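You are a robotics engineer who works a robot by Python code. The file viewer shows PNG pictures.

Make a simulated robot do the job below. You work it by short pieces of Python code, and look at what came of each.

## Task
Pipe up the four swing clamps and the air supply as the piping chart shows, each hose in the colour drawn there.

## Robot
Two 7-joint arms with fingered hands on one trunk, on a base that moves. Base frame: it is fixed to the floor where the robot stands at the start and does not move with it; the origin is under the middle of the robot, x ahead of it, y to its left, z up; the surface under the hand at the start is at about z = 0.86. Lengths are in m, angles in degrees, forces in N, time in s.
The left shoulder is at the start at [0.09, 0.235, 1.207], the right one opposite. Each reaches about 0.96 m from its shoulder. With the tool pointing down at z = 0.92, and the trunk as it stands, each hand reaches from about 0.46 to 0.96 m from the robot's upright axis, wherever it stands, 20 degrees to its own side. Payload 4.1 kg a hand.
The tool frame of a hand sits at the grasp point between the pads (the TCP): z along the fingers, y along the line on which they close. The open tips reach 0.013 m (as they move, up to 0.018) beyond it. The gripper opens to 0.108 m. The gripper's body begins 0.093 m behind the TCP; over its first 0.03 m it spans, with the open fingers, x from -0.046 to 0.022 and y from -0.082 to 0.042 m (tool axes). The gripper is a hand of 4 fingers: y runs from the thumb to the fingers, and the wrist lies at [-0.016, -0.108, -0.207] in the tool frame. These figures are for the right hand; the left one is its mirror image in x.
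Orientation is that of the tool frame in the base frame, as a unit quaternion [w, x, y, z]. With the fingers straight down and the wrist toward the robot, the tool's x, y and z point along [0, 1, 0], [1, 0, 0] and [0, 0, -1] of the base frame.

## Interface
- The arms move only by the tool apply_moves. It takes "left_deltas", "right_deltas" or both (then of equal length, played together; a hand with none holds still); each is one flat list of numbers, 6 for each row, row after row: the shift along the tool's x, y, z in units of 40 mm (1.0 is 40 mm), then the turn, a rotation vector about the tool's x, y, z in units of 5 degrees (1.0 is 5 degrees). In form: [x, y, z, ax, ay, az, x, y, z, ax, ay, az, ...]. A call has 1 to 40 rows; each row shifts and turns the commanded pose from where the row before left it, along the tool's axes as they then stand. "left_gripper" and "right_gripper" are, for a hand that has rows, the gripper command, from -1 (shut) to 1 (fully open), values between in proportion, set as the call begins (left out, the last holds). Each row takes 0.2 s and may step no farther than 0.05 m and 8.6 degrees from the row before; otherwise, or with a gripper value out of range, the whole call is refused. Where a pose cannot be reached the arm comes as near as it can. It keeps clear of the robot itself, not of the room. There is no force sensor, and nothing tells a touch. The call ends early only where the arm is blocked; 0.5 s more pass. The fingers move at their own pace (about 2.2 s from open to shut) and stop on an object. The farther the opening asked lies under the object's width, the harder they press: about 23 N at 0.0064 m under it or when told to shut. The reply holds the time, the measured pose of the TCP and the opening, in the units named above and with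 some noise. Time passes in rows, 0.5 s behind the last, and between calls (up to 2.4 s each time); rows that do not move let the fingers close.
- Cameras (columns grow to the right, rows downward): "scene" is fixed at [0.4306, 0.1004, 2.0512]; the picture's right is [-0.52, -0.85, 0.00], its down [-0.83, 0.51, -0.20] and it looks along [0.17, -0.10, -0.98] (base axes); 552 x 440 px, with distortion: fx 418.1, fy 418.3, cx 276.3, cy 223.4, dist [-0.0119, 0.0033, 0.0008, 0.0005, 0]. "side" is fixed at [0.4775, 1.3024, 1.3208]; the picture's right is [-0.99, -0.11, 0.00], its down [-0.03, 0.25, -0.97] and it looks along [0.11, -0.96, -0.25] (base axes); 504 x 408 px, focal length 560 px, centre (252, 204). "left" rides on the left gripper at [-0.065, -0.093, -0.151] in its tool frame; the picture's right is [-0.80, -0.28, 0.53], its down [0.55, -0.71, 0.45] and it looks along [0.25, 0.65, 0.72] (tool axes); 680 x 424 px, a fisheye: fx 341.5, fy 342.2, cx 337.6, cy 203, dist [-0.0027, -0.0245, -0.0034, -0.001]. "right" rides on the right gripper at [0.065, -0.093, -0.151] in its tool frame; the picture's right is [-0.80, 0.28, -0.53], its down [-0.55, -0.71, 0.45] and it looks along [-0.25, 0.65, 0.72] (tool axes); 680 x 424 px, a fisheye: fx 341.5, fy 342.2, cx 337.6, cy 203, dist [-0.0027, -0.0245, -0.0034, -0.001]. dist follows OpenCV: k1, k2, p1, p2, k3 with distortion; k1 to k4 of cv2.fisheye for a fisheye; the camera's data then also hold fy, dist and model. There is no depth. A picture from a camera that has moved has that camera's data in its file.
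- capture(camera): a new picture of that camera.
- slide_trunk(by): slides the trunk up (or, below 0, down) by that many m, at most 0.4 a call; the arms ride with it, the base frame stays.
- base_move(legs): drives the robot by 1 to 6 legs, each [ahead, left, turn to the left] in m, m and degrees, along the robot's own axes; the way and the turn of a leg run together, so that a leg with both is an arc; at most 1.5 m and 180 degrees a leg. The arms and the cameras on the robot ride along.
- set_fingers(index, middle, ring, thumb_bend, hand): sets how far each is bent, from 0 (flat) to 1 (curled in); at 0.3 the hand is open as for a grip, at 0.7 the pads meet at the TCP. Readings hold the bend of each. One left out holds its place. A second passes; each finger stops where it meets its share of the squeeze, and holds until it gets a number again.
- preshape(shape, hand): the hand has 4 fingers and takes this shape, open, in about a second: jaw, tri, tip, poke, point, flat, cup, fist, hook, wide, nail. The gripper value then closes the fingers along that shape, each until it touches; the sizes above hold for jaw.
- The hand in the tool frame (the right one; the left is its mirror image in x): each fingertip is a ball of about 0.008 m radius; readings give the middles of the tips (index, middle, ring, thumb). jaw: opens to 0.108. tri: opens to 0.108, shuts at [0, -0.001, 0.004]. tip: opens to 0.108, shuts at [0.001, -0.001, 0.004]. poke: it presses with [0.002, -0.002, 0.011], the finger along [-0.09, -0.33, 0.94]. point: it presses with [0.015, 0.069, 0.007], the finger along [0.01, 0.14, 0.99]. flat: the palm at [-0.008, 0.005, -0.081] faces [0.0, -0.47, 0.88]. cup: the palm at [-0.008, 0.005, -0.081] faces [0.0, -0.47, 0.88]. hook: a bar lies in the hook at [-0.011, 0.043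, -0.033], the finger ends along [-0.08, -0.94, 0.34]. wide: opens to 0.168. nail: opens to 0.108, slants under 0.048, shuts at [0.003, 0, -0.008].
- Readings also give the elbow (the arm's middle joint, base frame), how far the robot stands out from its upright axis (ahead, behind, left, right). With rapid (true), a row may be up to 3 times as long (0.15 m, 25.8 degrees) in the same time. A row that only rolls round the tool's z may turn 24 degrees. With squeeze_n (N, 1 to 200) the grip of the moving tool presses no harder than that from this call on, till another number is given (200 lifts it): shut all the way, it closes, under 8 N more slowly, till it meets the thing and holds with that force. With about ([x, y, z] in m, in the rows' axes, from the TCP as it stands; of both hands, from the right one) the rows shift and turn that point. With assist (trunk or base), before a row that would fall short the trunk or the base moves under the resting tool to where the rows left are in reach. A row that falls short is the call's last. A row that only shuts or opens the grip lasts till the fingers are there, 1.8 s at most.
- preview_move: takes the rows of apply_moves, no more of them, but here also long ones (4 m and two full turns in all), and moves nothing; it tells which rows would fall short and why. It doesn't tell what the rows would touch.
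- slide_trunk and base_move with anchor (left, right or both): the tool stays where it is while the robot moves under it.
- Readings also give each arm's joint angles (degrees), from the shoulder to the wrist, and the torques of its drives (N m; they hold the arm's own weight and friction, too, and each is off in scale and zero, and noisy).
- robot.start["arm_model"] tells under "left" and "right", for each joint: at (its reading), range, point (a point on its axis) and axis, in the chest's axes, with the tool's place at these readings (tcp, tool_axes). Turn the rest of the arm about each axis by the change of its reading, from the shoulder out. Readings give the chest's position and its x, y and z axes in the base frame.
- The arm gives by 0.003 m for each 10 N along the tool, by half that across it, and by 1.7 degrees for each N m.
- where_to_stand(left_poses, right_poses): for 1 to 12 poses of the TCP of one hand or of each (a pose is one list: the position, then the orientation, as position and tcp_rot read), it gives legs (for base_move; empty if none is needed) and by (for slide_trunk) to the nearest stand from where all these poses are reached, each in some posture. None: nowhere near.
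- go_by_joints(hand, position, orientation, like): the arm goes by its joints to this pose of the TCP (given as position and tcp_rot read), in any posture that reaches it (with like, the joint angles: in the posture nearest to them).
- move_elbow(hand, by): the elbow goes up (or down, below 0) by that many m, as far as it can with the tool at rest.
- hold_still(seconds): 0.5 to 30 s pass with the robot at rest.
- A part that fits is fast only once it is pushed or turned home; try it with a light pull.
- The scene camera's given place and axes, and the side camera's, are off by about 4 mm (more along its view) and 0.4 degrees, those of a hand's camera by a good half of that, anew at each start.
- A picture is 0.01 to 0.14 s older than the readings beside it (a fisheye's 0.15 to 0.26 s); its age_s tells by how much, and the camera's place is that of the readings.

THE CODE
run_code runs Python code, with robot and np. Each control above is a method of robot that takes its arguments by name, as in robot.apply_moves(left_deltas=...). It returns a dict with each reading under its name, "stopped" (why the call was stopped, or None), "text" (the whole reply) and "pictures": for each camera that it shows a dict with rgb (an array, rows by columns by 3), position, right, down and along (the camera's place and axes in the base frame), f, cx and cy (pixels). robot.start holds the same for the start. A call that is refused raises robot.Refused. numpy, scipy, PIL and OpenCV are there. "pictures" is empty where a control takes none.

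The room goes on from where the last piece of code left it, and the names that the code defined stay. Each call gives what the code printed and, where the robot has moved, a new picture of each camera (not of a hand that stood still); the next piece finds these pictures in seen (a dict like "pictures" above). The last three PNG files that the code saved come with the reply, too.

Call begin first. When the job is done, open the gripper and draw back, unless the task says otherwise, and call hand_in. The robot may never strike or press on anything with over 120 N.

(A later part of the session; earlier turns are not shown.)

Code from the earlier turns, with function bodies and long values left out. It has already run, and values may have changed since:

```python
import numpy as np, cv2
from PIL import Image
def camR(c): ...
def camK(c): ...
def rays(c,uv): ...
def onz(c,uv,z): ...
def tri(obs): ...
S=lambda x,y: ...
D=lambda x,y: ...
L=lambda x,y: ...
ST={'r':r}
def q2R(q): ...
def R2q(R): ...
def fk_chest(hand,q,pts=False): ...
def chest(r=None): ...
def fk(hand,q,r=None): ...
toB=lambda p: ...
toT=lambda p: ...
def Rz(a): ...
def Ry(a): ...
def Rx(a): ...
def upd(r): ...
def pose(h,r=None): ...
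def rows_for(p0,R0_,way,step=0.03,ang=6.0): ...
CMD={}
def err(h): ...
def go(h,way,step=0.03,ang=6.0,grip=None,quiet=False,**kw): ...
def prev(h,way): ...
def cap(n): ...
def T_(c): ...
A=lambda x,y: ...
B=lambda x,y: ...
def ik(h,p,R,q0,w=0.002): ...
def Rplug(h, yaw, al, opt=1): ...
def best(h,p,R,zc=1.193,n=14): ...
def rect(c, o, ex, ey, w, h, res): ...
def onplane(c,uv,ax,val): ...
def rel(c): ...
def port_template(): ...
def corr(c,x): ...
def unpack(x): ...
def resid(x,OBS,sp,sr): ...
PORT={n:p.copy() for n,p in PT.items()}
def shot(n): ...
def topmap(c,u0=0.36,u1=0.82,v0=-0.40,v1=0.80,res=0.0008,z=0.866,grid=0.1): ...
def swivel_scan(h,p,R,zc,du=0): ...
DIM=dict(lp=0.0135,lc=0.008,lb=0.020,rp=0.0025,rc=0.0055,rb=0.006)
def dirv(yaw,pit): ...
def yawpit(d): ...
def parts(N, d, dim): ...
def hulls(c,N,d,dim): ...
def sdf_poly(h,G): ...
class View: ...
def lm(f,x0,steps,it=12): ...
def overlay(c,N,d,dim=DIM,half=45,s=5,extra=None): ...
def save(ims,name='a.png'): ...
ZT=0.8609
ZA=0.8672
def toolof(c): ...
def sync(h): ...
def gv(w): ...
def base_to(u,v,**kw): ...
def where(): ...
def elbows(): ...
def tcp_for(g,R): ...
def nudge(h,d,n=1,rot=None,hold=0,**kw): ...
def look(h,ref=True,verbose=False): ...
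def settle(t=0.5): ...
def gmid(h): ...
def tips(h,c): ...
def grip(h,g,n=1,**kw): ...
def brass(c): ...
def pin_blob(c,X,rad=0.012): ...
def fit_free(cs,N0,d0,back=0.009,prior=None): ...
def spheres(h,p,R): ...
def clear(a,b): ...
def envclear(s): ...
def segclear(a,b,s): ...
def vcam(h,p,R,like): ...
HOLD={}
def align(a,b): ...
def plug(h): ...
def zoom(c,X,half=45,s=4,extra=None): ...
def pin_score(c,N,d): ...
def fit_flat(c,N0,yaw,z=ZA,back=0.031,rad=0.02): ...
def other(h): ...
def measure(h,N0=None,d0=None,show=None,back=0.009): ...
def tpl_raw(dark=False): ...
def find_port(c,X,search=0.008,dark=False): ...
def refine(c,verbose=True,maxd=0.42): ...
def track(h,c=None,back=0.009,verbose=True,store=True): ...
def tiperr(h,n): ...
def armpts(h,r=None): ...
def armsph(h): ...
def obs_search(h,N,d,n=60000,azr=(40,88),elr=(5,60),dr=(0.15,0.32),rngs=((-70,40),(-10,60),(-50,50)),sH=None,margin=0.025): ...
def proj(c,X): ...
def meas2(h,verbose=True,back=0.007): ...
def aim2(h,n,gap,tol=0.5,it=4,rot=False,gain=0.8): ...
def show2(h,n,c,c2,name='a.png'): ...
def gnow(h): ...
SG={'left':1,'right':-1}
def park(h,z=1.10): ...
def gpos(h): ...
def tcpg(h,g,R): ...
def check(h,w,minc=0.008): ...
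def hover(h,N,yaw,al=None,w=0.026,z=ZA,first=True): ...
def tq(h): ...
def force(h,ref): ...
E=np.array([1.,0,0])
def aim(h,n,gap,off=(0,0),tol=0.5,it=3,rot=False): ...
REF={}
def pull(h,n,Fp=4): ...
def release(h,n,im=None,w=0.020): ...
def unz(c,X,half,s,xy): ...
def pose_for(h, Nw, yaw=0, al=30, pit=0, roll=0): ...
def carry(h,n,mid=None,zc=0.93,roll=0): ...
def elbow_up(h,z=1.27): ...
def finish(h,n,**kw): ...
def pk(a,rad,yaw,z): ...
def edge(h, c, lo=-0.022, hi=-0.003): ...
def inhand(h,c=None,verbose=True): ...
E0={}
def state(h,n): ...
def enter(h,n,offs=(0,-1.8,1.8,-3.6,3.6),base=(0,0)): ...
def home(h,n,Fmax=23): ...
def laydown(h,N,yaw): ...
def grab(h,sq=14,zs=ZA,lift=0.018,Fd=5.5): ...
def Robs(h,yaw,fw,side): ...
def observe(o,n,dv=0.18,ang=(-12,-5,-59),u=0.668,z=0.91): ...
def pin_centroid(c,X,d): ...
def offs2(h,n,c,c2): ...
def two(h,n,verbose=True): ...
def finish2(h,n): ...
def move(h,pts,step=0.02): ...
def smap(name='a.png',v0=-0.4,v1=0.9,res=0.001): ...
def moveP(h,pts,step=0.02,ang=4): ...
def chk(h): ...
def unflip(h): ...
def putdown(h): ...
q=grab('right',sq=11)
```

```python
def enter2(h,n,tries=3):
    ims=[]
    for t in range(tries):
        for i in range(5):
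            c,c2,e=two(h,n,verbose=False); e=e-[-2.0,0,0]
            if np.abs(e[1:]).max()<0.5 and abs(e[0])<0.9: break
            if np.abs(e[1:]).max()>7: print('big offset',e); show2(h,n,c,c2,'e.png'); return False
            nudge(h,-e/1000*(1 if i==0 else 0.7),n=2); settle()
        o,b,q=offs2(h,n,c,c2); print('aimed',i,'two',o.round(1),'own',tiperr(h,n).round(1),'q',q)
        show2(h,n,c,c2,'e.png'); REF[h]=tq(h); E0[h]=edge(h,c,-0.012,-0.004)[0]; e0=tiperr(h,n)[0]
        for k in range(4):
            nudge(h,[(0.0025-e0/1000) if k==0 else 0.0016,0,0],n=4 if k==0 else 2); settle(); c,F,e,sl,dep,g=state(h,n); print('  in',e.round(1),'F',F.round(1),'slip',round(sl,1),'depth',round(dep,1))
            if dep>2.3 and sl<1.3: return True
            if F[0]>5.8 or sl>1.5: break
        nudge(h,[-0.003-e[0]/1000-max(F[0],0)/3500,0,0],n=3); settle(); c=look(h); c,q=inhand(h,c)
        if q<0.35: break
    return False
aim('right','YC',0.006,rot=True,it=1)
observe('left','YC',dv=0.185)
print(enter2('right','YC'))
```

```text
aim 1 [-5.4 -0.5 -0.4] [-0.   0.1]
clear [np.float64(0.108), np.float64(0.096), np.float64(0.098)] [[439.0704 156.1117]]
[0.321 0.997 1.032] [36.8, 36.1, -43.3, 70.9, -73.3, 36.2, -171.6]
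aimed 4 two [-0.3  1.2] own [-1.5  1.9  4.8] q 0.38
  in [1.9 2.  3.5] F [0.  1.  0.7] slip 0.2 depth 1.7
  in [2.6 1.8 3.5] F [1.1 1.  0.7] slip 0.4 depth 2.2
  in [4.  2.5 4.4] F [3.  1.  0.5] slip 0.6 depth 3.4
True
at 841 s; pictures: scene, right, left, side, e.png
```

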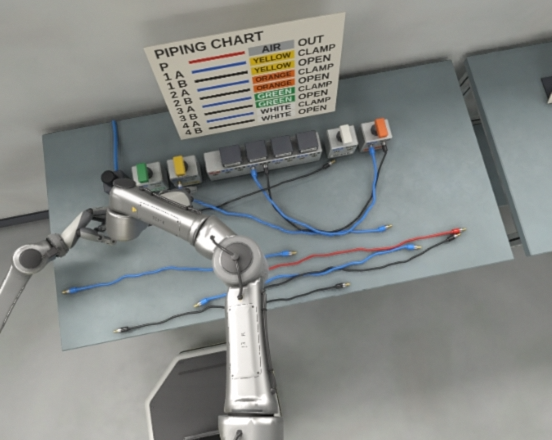

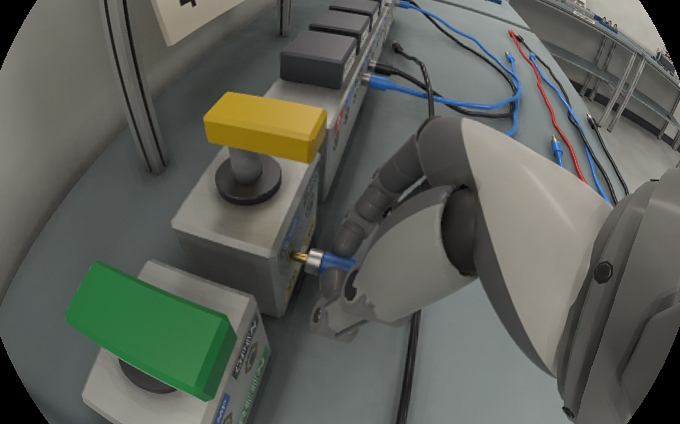

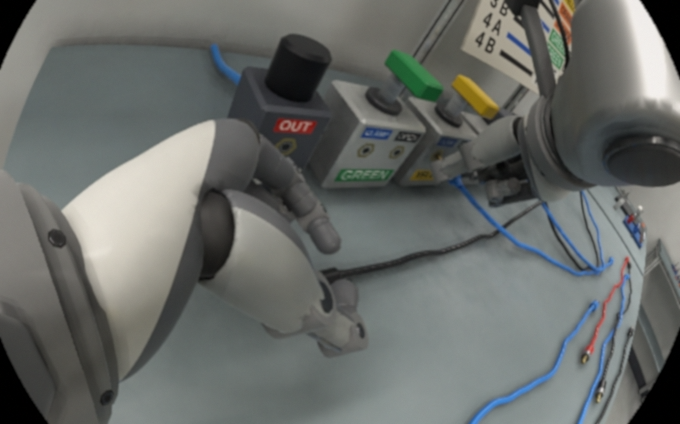

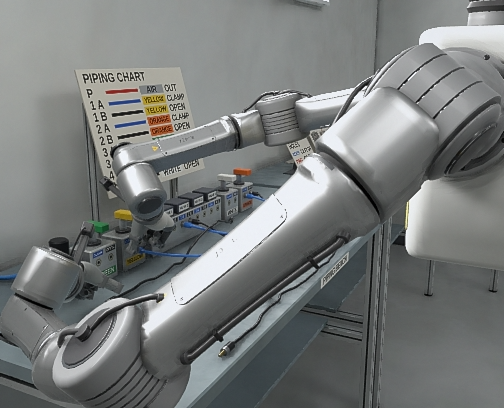

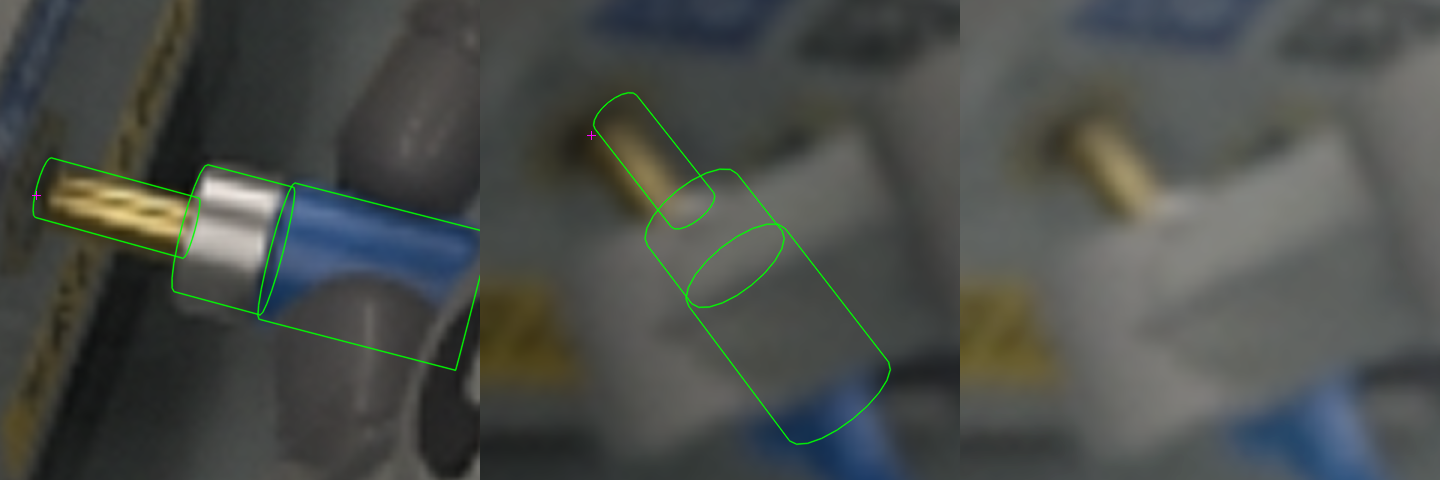

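```python
def regrip(h,n):
    t=PORT[n]
    for k in range(5):
        c,F,e,sl,dep,g=state(h,n); print('  half',e.round(1),'F',F.round(1),'slip',round(sl,1),'depth',round(dep,1),'w',ST['r'][h+'_grip_width'])
        if dep>6.3 or F[0]>9 or sl>2.5: break
        nudge(h,[0.002,0,0],n=2); settle()
    if dep<4.5: print('too shallow to regrip'); return False
    nudge(h,[-max(F[0],0)/3000,0,0]); grip(h,gv(0.019),2); settle(); look(h)
    N=t+[dep/1000-DIM['lp'],0,0]; up=-CMD[h][1][:,2]*[0,1,1]; up/=np.linalg.norm(up); want=N+[-0.0185,0,0]-up*0.0005
    for k in range(2):
        nudge(h,(want-gpos(h))*(1 if k==0 else 0.6),n=2); settle(); look(h)
    REF[h]=tq(h); grip(h,-1,3,squeeze_n=200); settle(); c=look(h); p,R=CMD[h]; HOLD[h]=(R.T@(N-p),R.T@E)
    s,g=edge(h,c,-0.014,-0.003); N[0]+=(s+7.7)/1000; HOLD[h]=(R.T@(N-p),R.T@E); E0[h]=edge(h,c,-0.012,-0.004)[0]
    print('regrip g',((gpos(h)-N)*1000).round(1),'depth',tiperr(h,n)[0].round(1),'F',force(h,REF[h]).round(1),'w',ST['r'][h+'_grip_width']); save([overlay(c,*plug(h),half=38,s=5,extra=[t])],'c.png')
    return ST['r'][h+'_grip_width']>0.005
if regrip('right','YC'): finish2('right','YC')
```

```text
half [4.  2.6 4.4] F [3.  1.  0.5] slip 0.6 depth 3.4 w 0.0073
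  half [5.1 3.  3.9] F [3.6 1.  0.8] slip 0.8 depth 4.3 w 0.0075
  half [9.3 3.3 4.9] F [2.7 0.9 0.8] slip 0.8 depth 8.5 w 0.0071
regrip g [-18.5  -0.2  -0.4] depth 6.8 F [-0.   1.2  1.6] w 0.0095
 push 0 [10.8  1.2  0. ] F [5.1 1.  0.8] slip 0.4 depth 10.4 1.28 w 0.0098
 push 1 [12.2  1.7 -0.7] F [8.1 0.6 0.7] slip 1.0 depth 11.2 1.25 w 0.0098
 push 2 [10.9  1.1  0.9] F [11.6  1.2  0.9] slip 1.2 depth 9.7 1.25 w 0.0098
 push 3 [16.7  1.7  0.7] F [9.1 1.3 0.5] slip 1.0 depth 15.7 1.14 w 0.0098
 push 4 [17.1  1.6  0.6] F [11.2  1.5 -0.3] slip 1.2 depth 15.9 1.15 w 0.011
 push 5 [16.8  1.8  1.1] F [19.7  2.4 -0.2] slip 2.0 depth 14.8 1.1 w 0.0112
 pull [14.3  1.5  0.2] F [-5.2  2.5 -1.8]
DONE YC
at 870 s; pictures: scene, right, side, c.png, a.png, b.png
```

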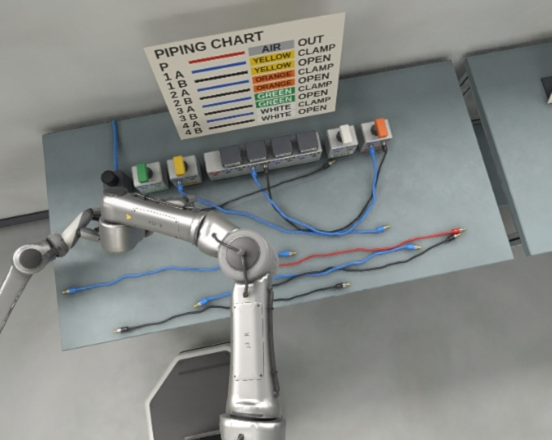

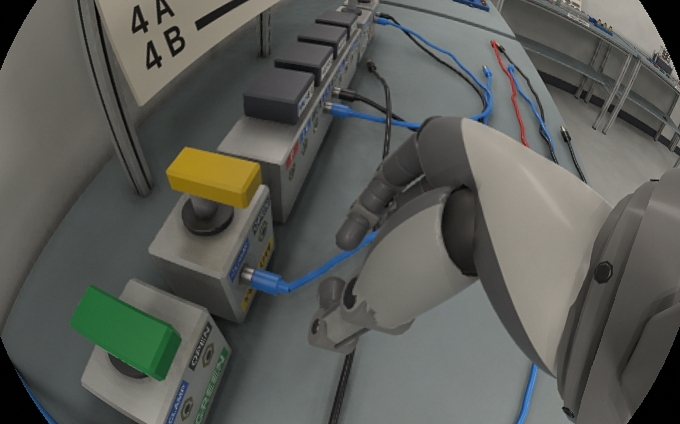

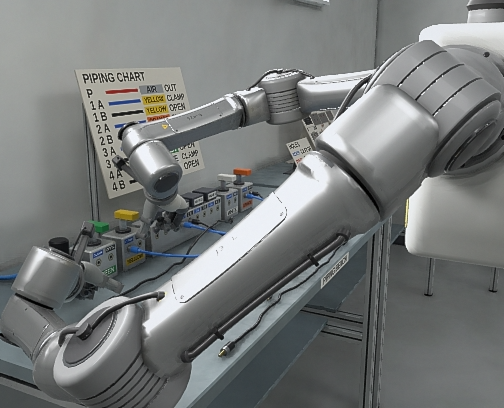

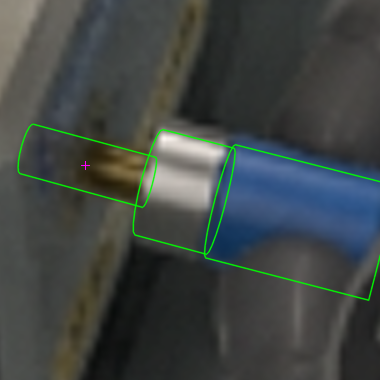

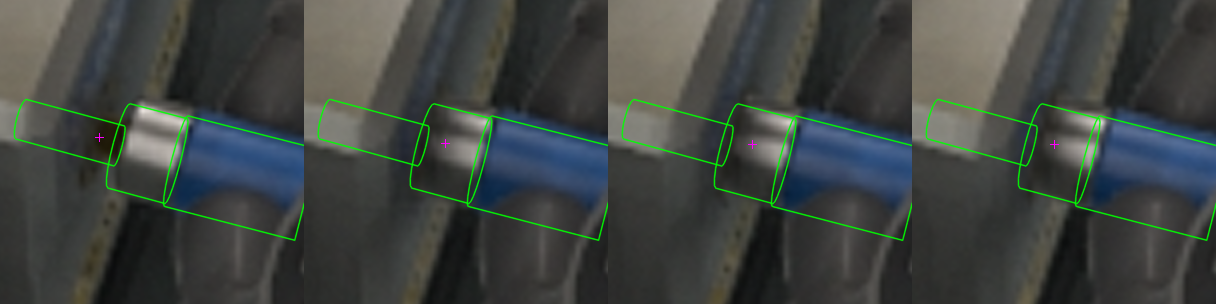

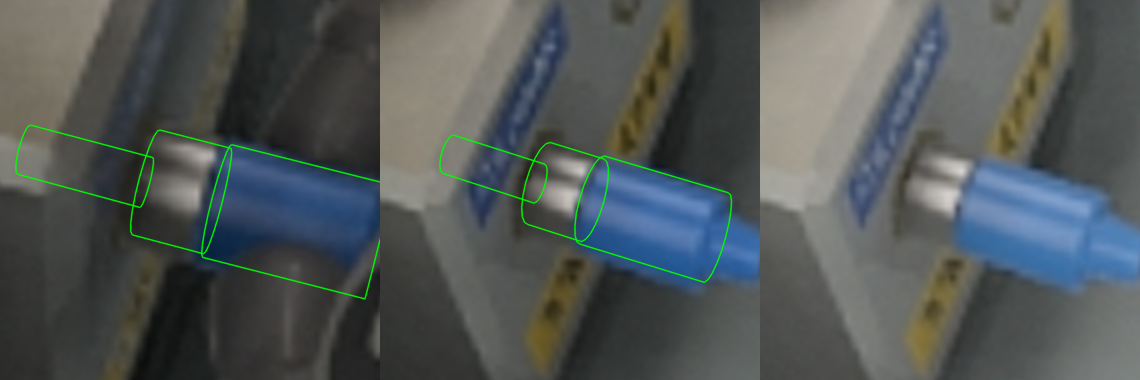

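```python
def unobserve(o):
    look(o,False); p,R=CMD[o]; go(o,[(p+[-0.01,SG[o]*0.05,0.06],R)],quiet=True); park(o)
unobserve('left'); park('right'); base_to(0.0,0.25)
look('right',False); go('right',[([0.62,-0.12,1.0],Rplug('right',90,0))],quiet=True); settle(); c=look('right',verbose=True)
Image.fromarray(topmap(c,0.42,0.78,-0.2,0.35,0.0005,grid=0.05)).save('a.png')
```

```text
parked left [0.558 0.881 1.098] [0.249 1.161 1.322] [62.2, 84.9, -52.5, 118.6, -111.4, 68.4, -125.8]
parked right [0.557 0.279 1.097] [0.247 0.015 1.404] [94.3, 87.8, -93.0, 119.0, -109.3, 54.9, -118.8]
base [ 0.001  0.261 -0.3  ]
right ['3A', '3B', '4A', '4B', 'WC', 'WO'] shift mm [0.1 0.  0.5] deg [ 0.02  0.06 -0.07] res 0.07
at 884 s; pictures: scene, right, left, side, a.png
```

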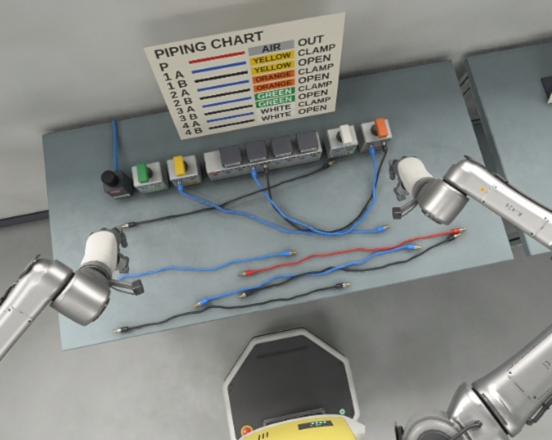

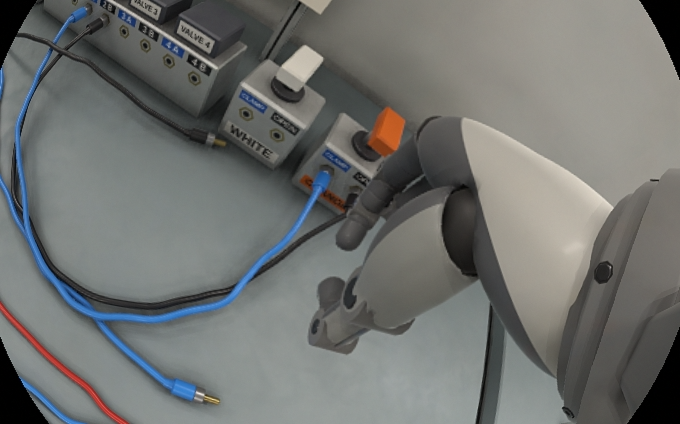

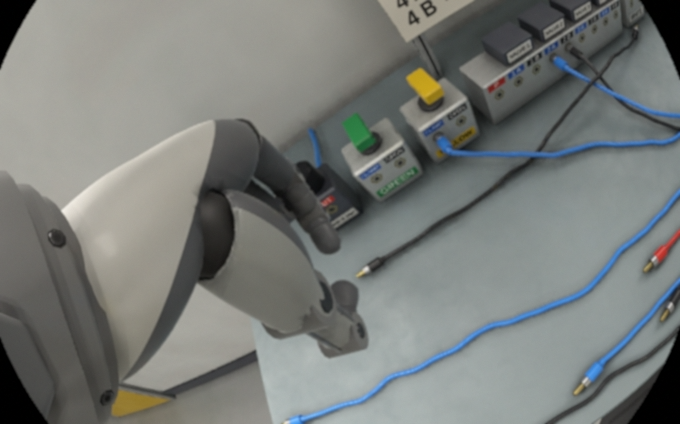

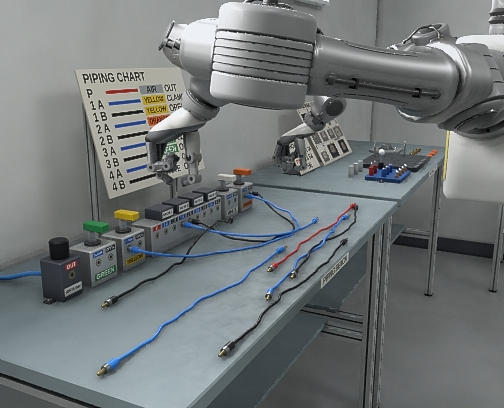

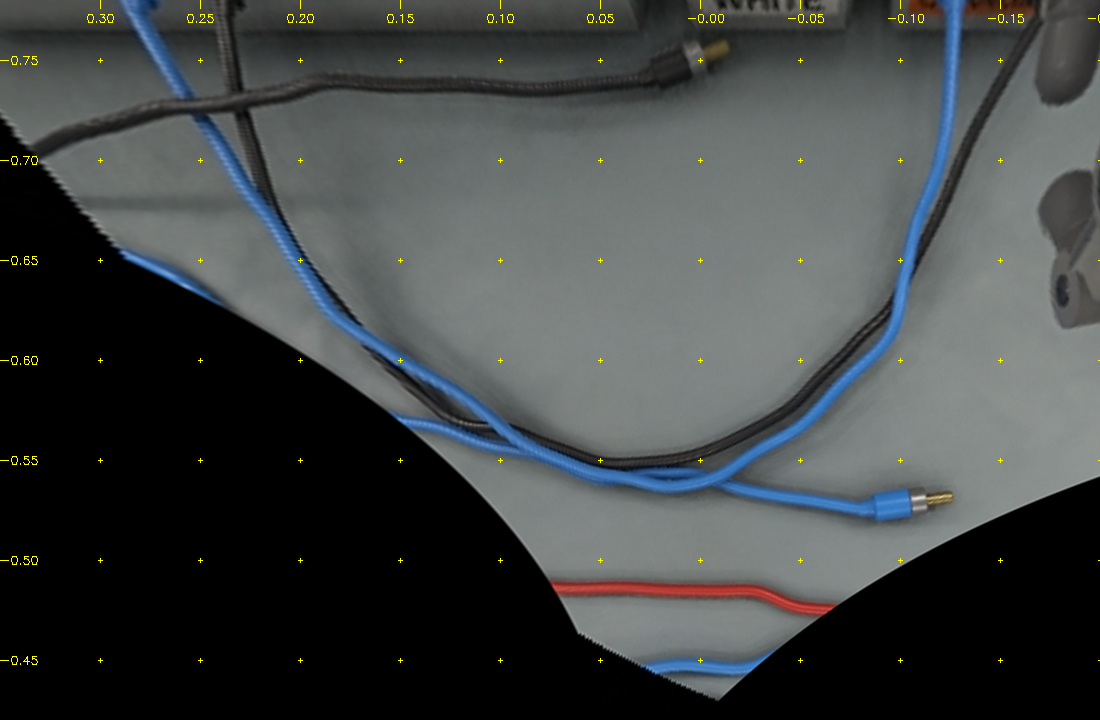

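```python
r=upd(robot.preshape(shape='poke',hand='right')); tipb=np.array([0.0029,0.0027,0.0042]); look('right',False)
def pkp(h,X,yaw,al):
    R=Rplug(h,yaw,al); return (np.asarray(X,float)-R@(tipb*[-SG[h],1,1]),R)
def poke(h,a,b,yaw,al,zb=ZT+0.0098,minc=0.003):
    look(h,False); w=[pkp(h,[*a,0.96],yaw,al),pkp(h,[*a,0.90],yaw,al)]; w2=[pkp(h,[*a,zb],yaw,al),pkp(h,[*b,zb],yaw,al)]
    t=prev(h,w+w2)
    if not t.startswith('every'): print(t[:400]); return
    go(h,w,step=0.03,quiet=True); settle(); look(h); go(h,w2[:1],step=0.006,quiet=True); settle(); look(h); print(CMD[h][0]+CMD[h][1]@(tipb*[-SG[h],1,1]))
    go(h,w2[1:],step=0.005,quiet=True); e=np.array(b)+(np.array(a)-b)/np.linalg.norm(np.array(a)-b)*0.004
    go(h,[pkp(h,[*e,zb+0.004],yaw,al),pkp(h,[*e,0.95],yaw,al)],step=0.012,quiet=True); settle()
poke('right',[0.753,0.065],[0.665,0.065],0,28)
poke('right',[0.497,0.19],[0.525,0.19],55,10)
look('right',False); go('right',[([0.58,-0.04,1.02],Rplug('right',90,0))],quiet=True); settle(); c=look('right',verbose=True)
Image.fromarray(topmap(c,0.42,0.78,-0.1,0.4,0.0006,grid=0.05)).save('a.png')
```

```text
[0.7541 0.0651 0.8713]
[0.4979 0.1896 0.8694]
right ['3A', '3B', '4A', '4B', 'WC', 'WO'] shift mm [-0.8 -0.5 -0.2] deg [-0.04  0.04 -0.19] res 0.04
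at 911 s; pictures: scene, right, side, a.png
```

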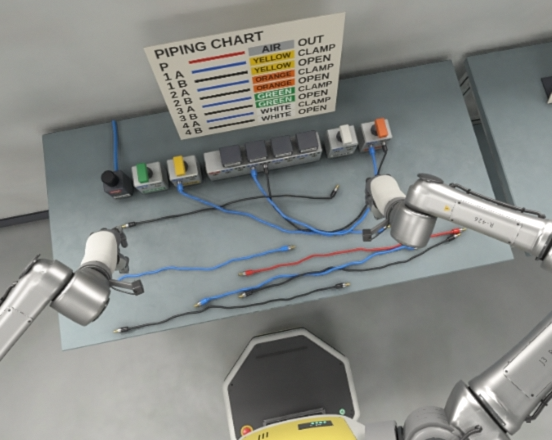

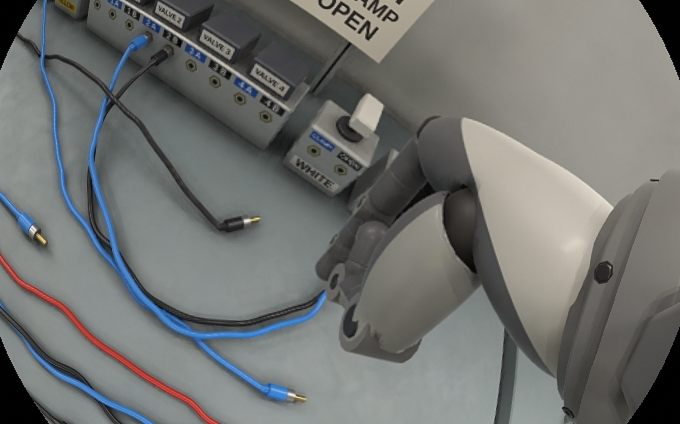

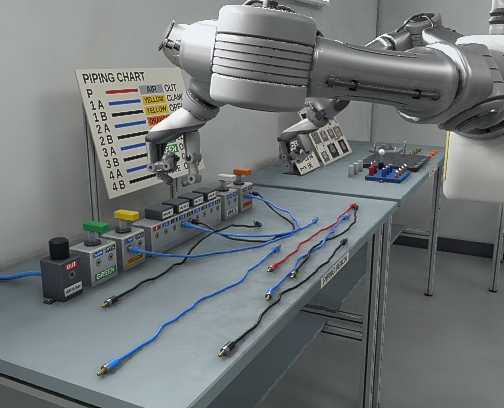

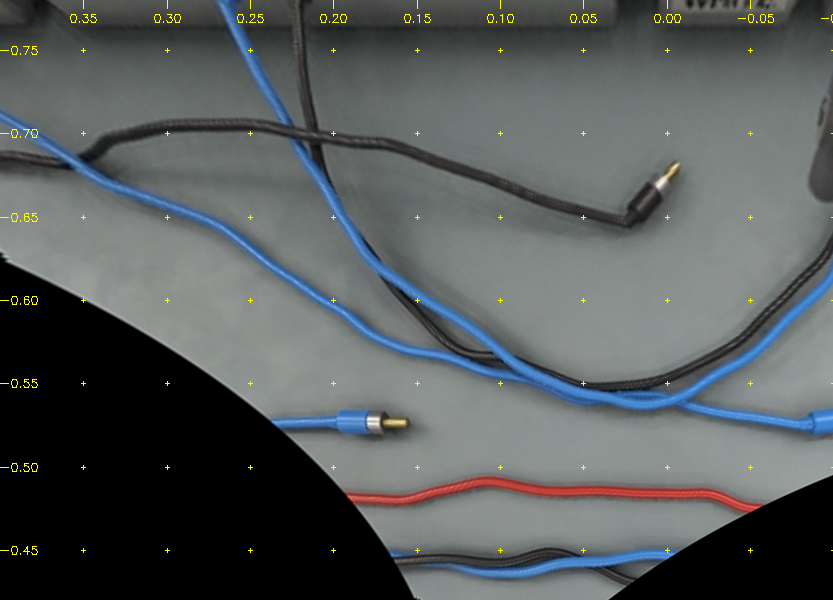

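```python
import inspect
upd(robot.preshape(shape='nail',hand='right')); grip('right',gv(0.026),2); park('right')
print(where(),pose('left')[0],pose('right')[0])
smap('a.png',res=0.001)
```

```text
parked right [ 0.558 -0.038  1.101] [ 0.25  -0.297  1.424] [101.7, 86.4, -100.9, 118.2, -108.1, 53.0, -118.4]
[ 0.001  0.261 -0.3  ] [0.5595 0.5578 1.0972] [ 0.5582 -0.0377  1.1014]
at 916 s; pictures: scene, right, side, a.png
```

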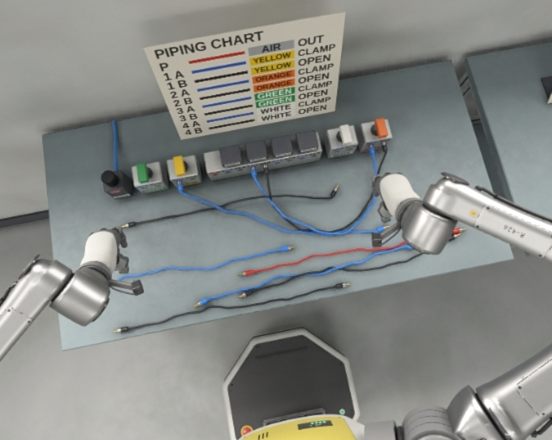

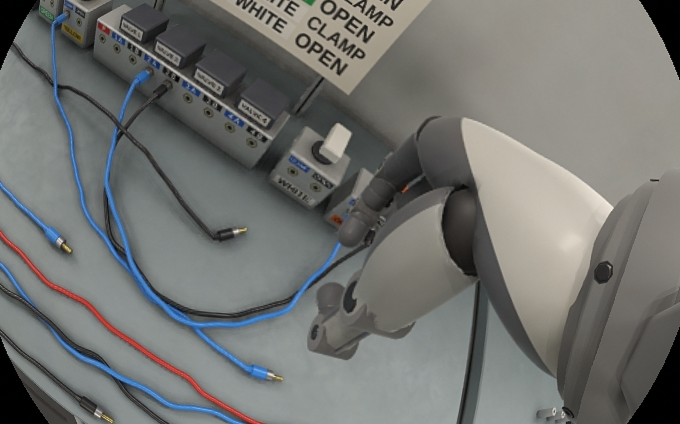

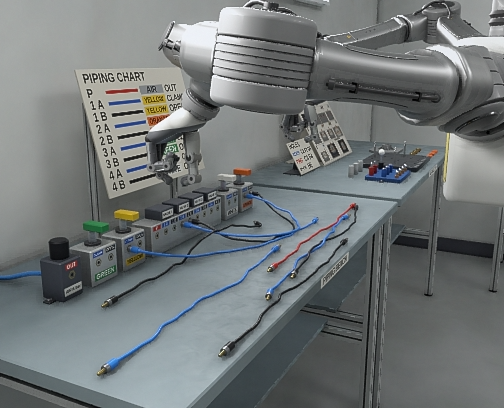

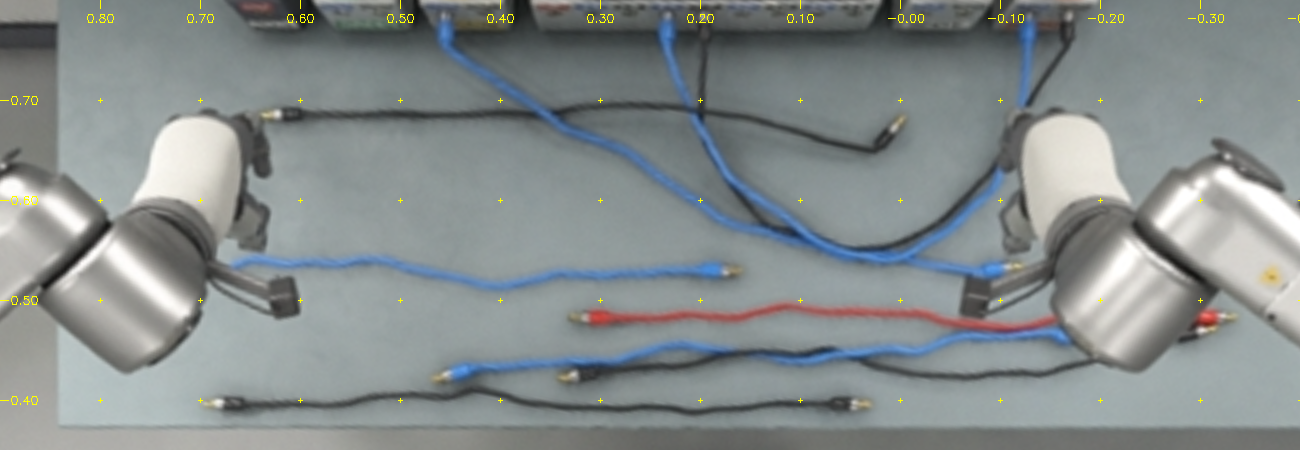

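```python
base_to(-0.02,0.03); print(elbows(),ST['r']['left_joint angles'])
hover('left',[0.526,0.164],-90,al=25,w=0.021)
```

```text
base [-0.025  0.031 -0.5  ]
{'left': array([0.233, 0.609, 1.32 ]), 'right': array([ 0.223, -0.53 ,  1.417])} [61.8, 84.7, -51.6, 118.3, -111.0, 68.9, -126.3]
far fit [0.5265 0.1688 0.8672] -91.0 0.66
near fit [0.5267 0.1685 0.8672] -92.3 0.69 elbow [0.256 0.571 1.142] [37.9, 62.4, -55.2, 112.4, -138.3, 43.9, -105.7]
at 924 s; pictures: scene, right, left, side, a.png
```

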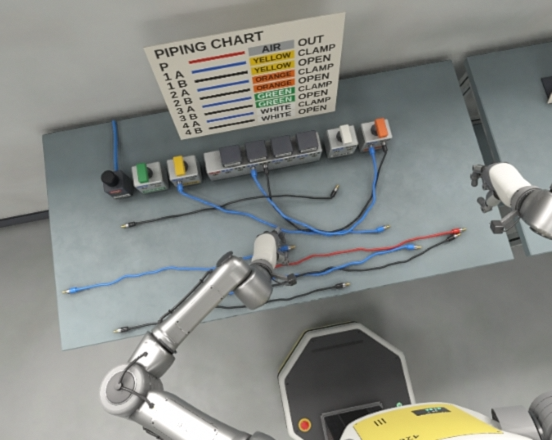

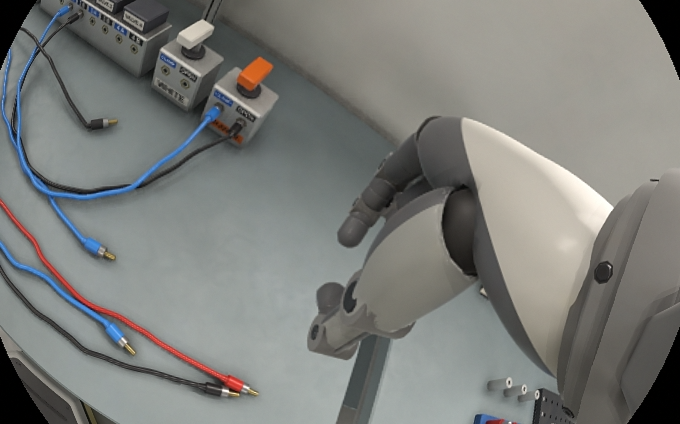

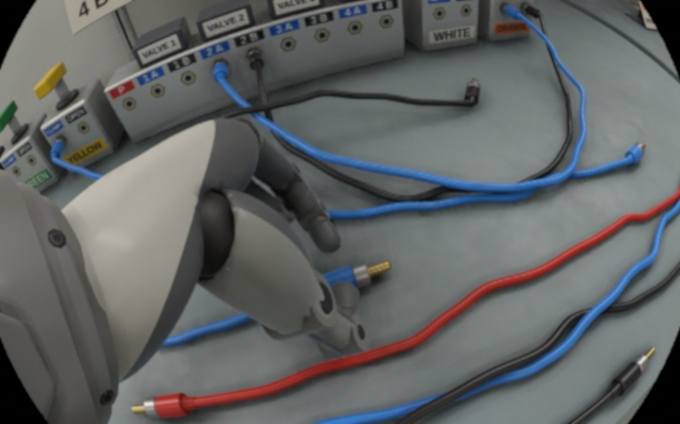

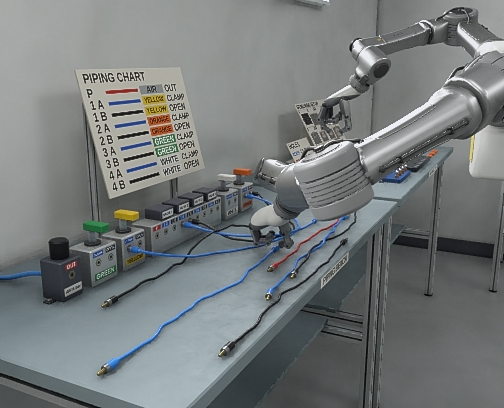

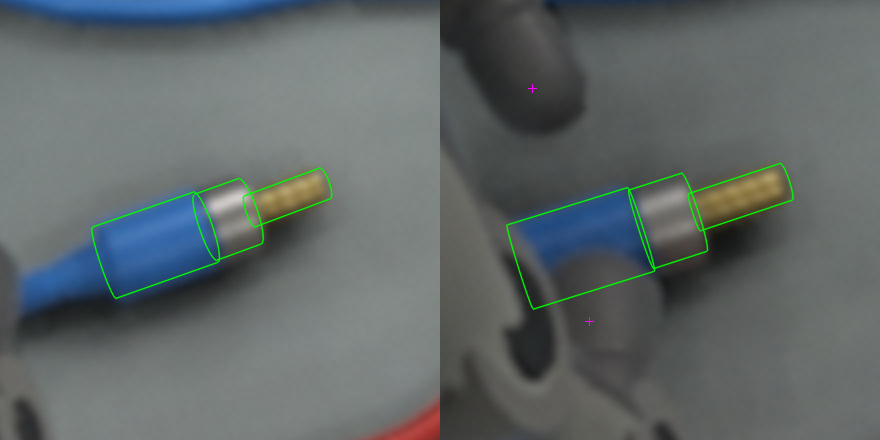

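```python
q=grab('left',sq=11); print(q,elbows()['left'])
```

```text
down [ 1.  -0.1  2.5] F [  0.5  -0.9 -10. ]
shut w 0.0132 [0.4 0.4 1.1]
inhand ahead,y,up mm [17.6 -0.8 -0.1] yaw,pit [0.1 0. ] iou 0.71 w 0.0098 edge [-8.   1.2]
0.7138364779874213 [0.258 0.569 1.142]
at 932 s; pictures: scene, left, side, b.png
```

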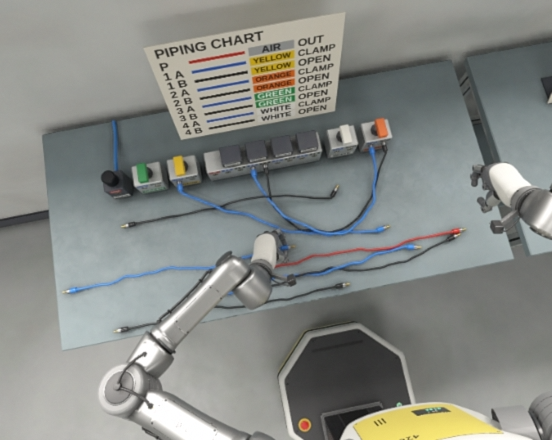

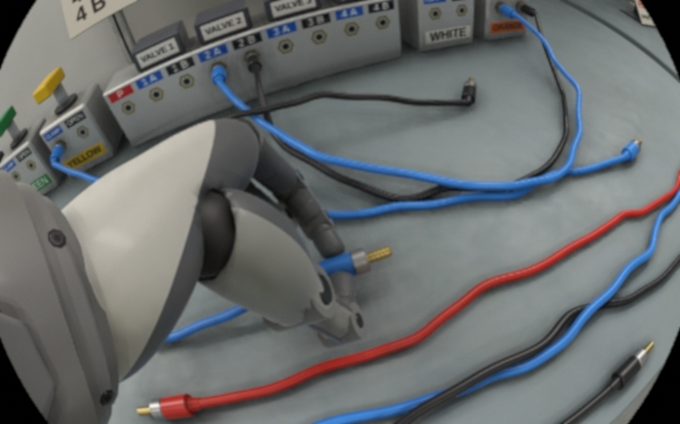

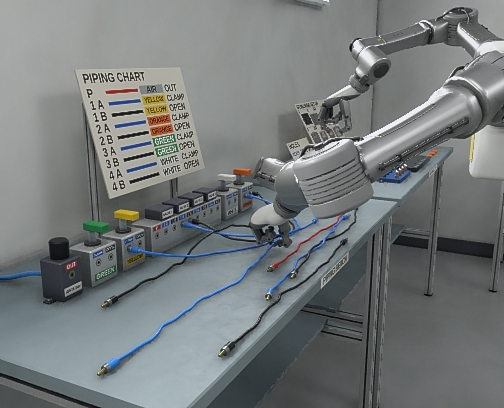

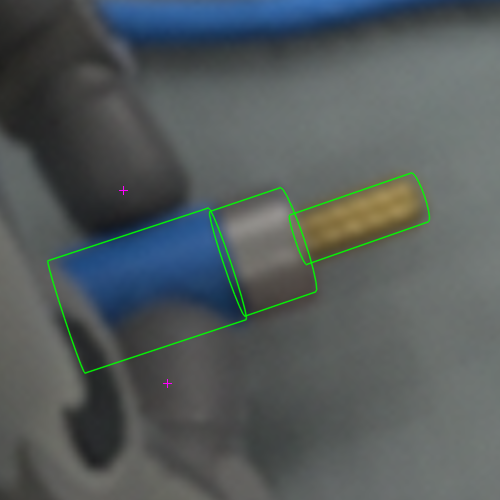

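```python
carry('left','3A',mid=[[0.60,0.10,0.925,-65],[0.68,0.12,0.93,-30]],roll=-3)
```

```text
left ['3A', '3B', '4A'] shift mm [ 0.5  0.8 -0.5] deg [ 0.    0.01 -0.  ] res 0.21
inhand ahead,y,up mm [17.2 -2.5 -0.4] yaw,pit [-5.3 -0.4] iou 0.76 w 0.0074 edge [-8.   1.2]
tip [-10.9  -6.5  -0.8] [0.446 0.293 1.21 ] [77.6, 24.0, -83.8, 60.5, -134.5, 95.6, -25.9]
at 939 s; pictures: scene, left, side, c.png
```

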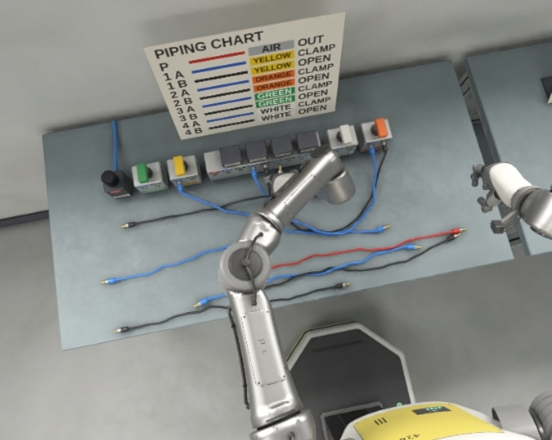

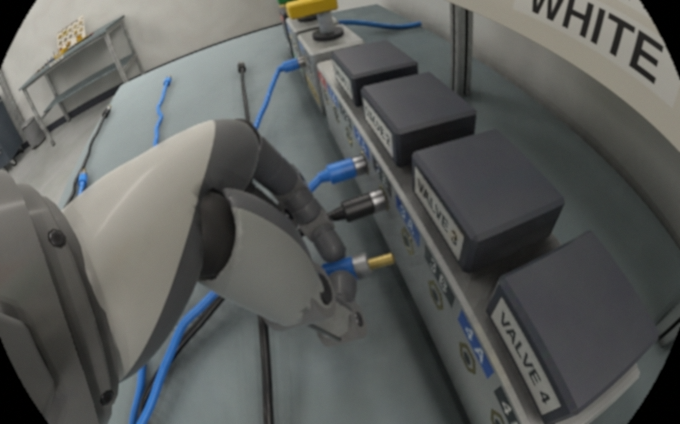

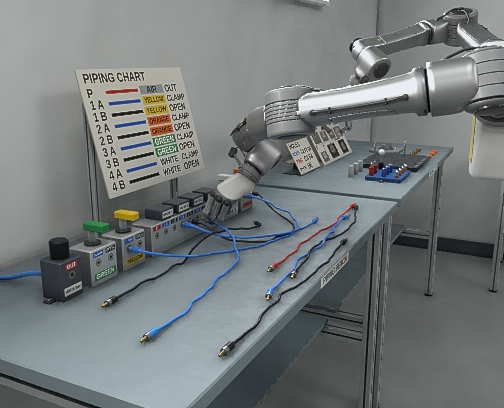

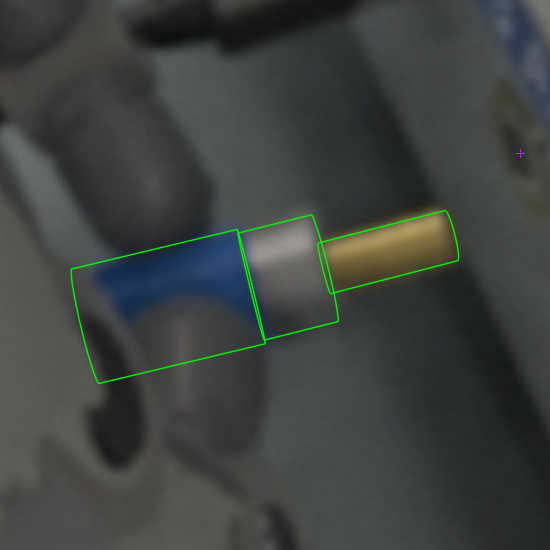

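```python
h='left';n='3A'
aim(h,n,0.006,rot=True,it=1)
o='right'; s=SG[o]; v=PORT[n][1]+s*0.185; R=Robs(o,-12,-5,-59)
sH=np.vstack([spheres(h,*CMD[h]),armsph(h)]); cl=clear(spheres(o,np.array([0.668,v,0.91]),R),sH); print(cl)
if cl>0.012:
    observe(o,n,dv=0.185); c,c2,e=two(h,n); show2(h,n,c,c2); print(ST['r']['left_grip_width'])
```

```text
aim 1 [-6.7 -0.1  0.7] [ 0.  -0.1]
0.08795128624639763
clear [np.float64(0.095), np.float64(0.087), np.float64(0.088)] [[237.3129 153.2567]]
right hand would fall short: row 5 (row 5: joint 7 at its end (1 is at the shoulder); short by 0.021 m and 0.0 degrees; another posture of the arm reaches the last pose; with assist the robot looks for a place from which the rows are in reach)
right fingertips at the last pose, as now bent (base frame): [[0.638, -0.264, 0.912], [0.608, -0.304, 0.928], [0.601, -0.319, 0.918], [0.596, -0.26, 0.916]]
Traceback (most recent call last):
  File "code102", line 7, in <module>
    observe(o,n,dv=0.185); c,c2,e=two(h,n); show2(h,n,c,c2); print(ST['r']['left_grip_width'])
    ~~~~~~~^^^^^^^^^^^^^^
  File "code64", line 8, in observe
    if not check(o,w): raise Exception('no way')
                       ^^^^^^^^^^^^^^^^^^^^^^^^^
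Exception: no way
at 941 s; pictures: scene, left, side
```

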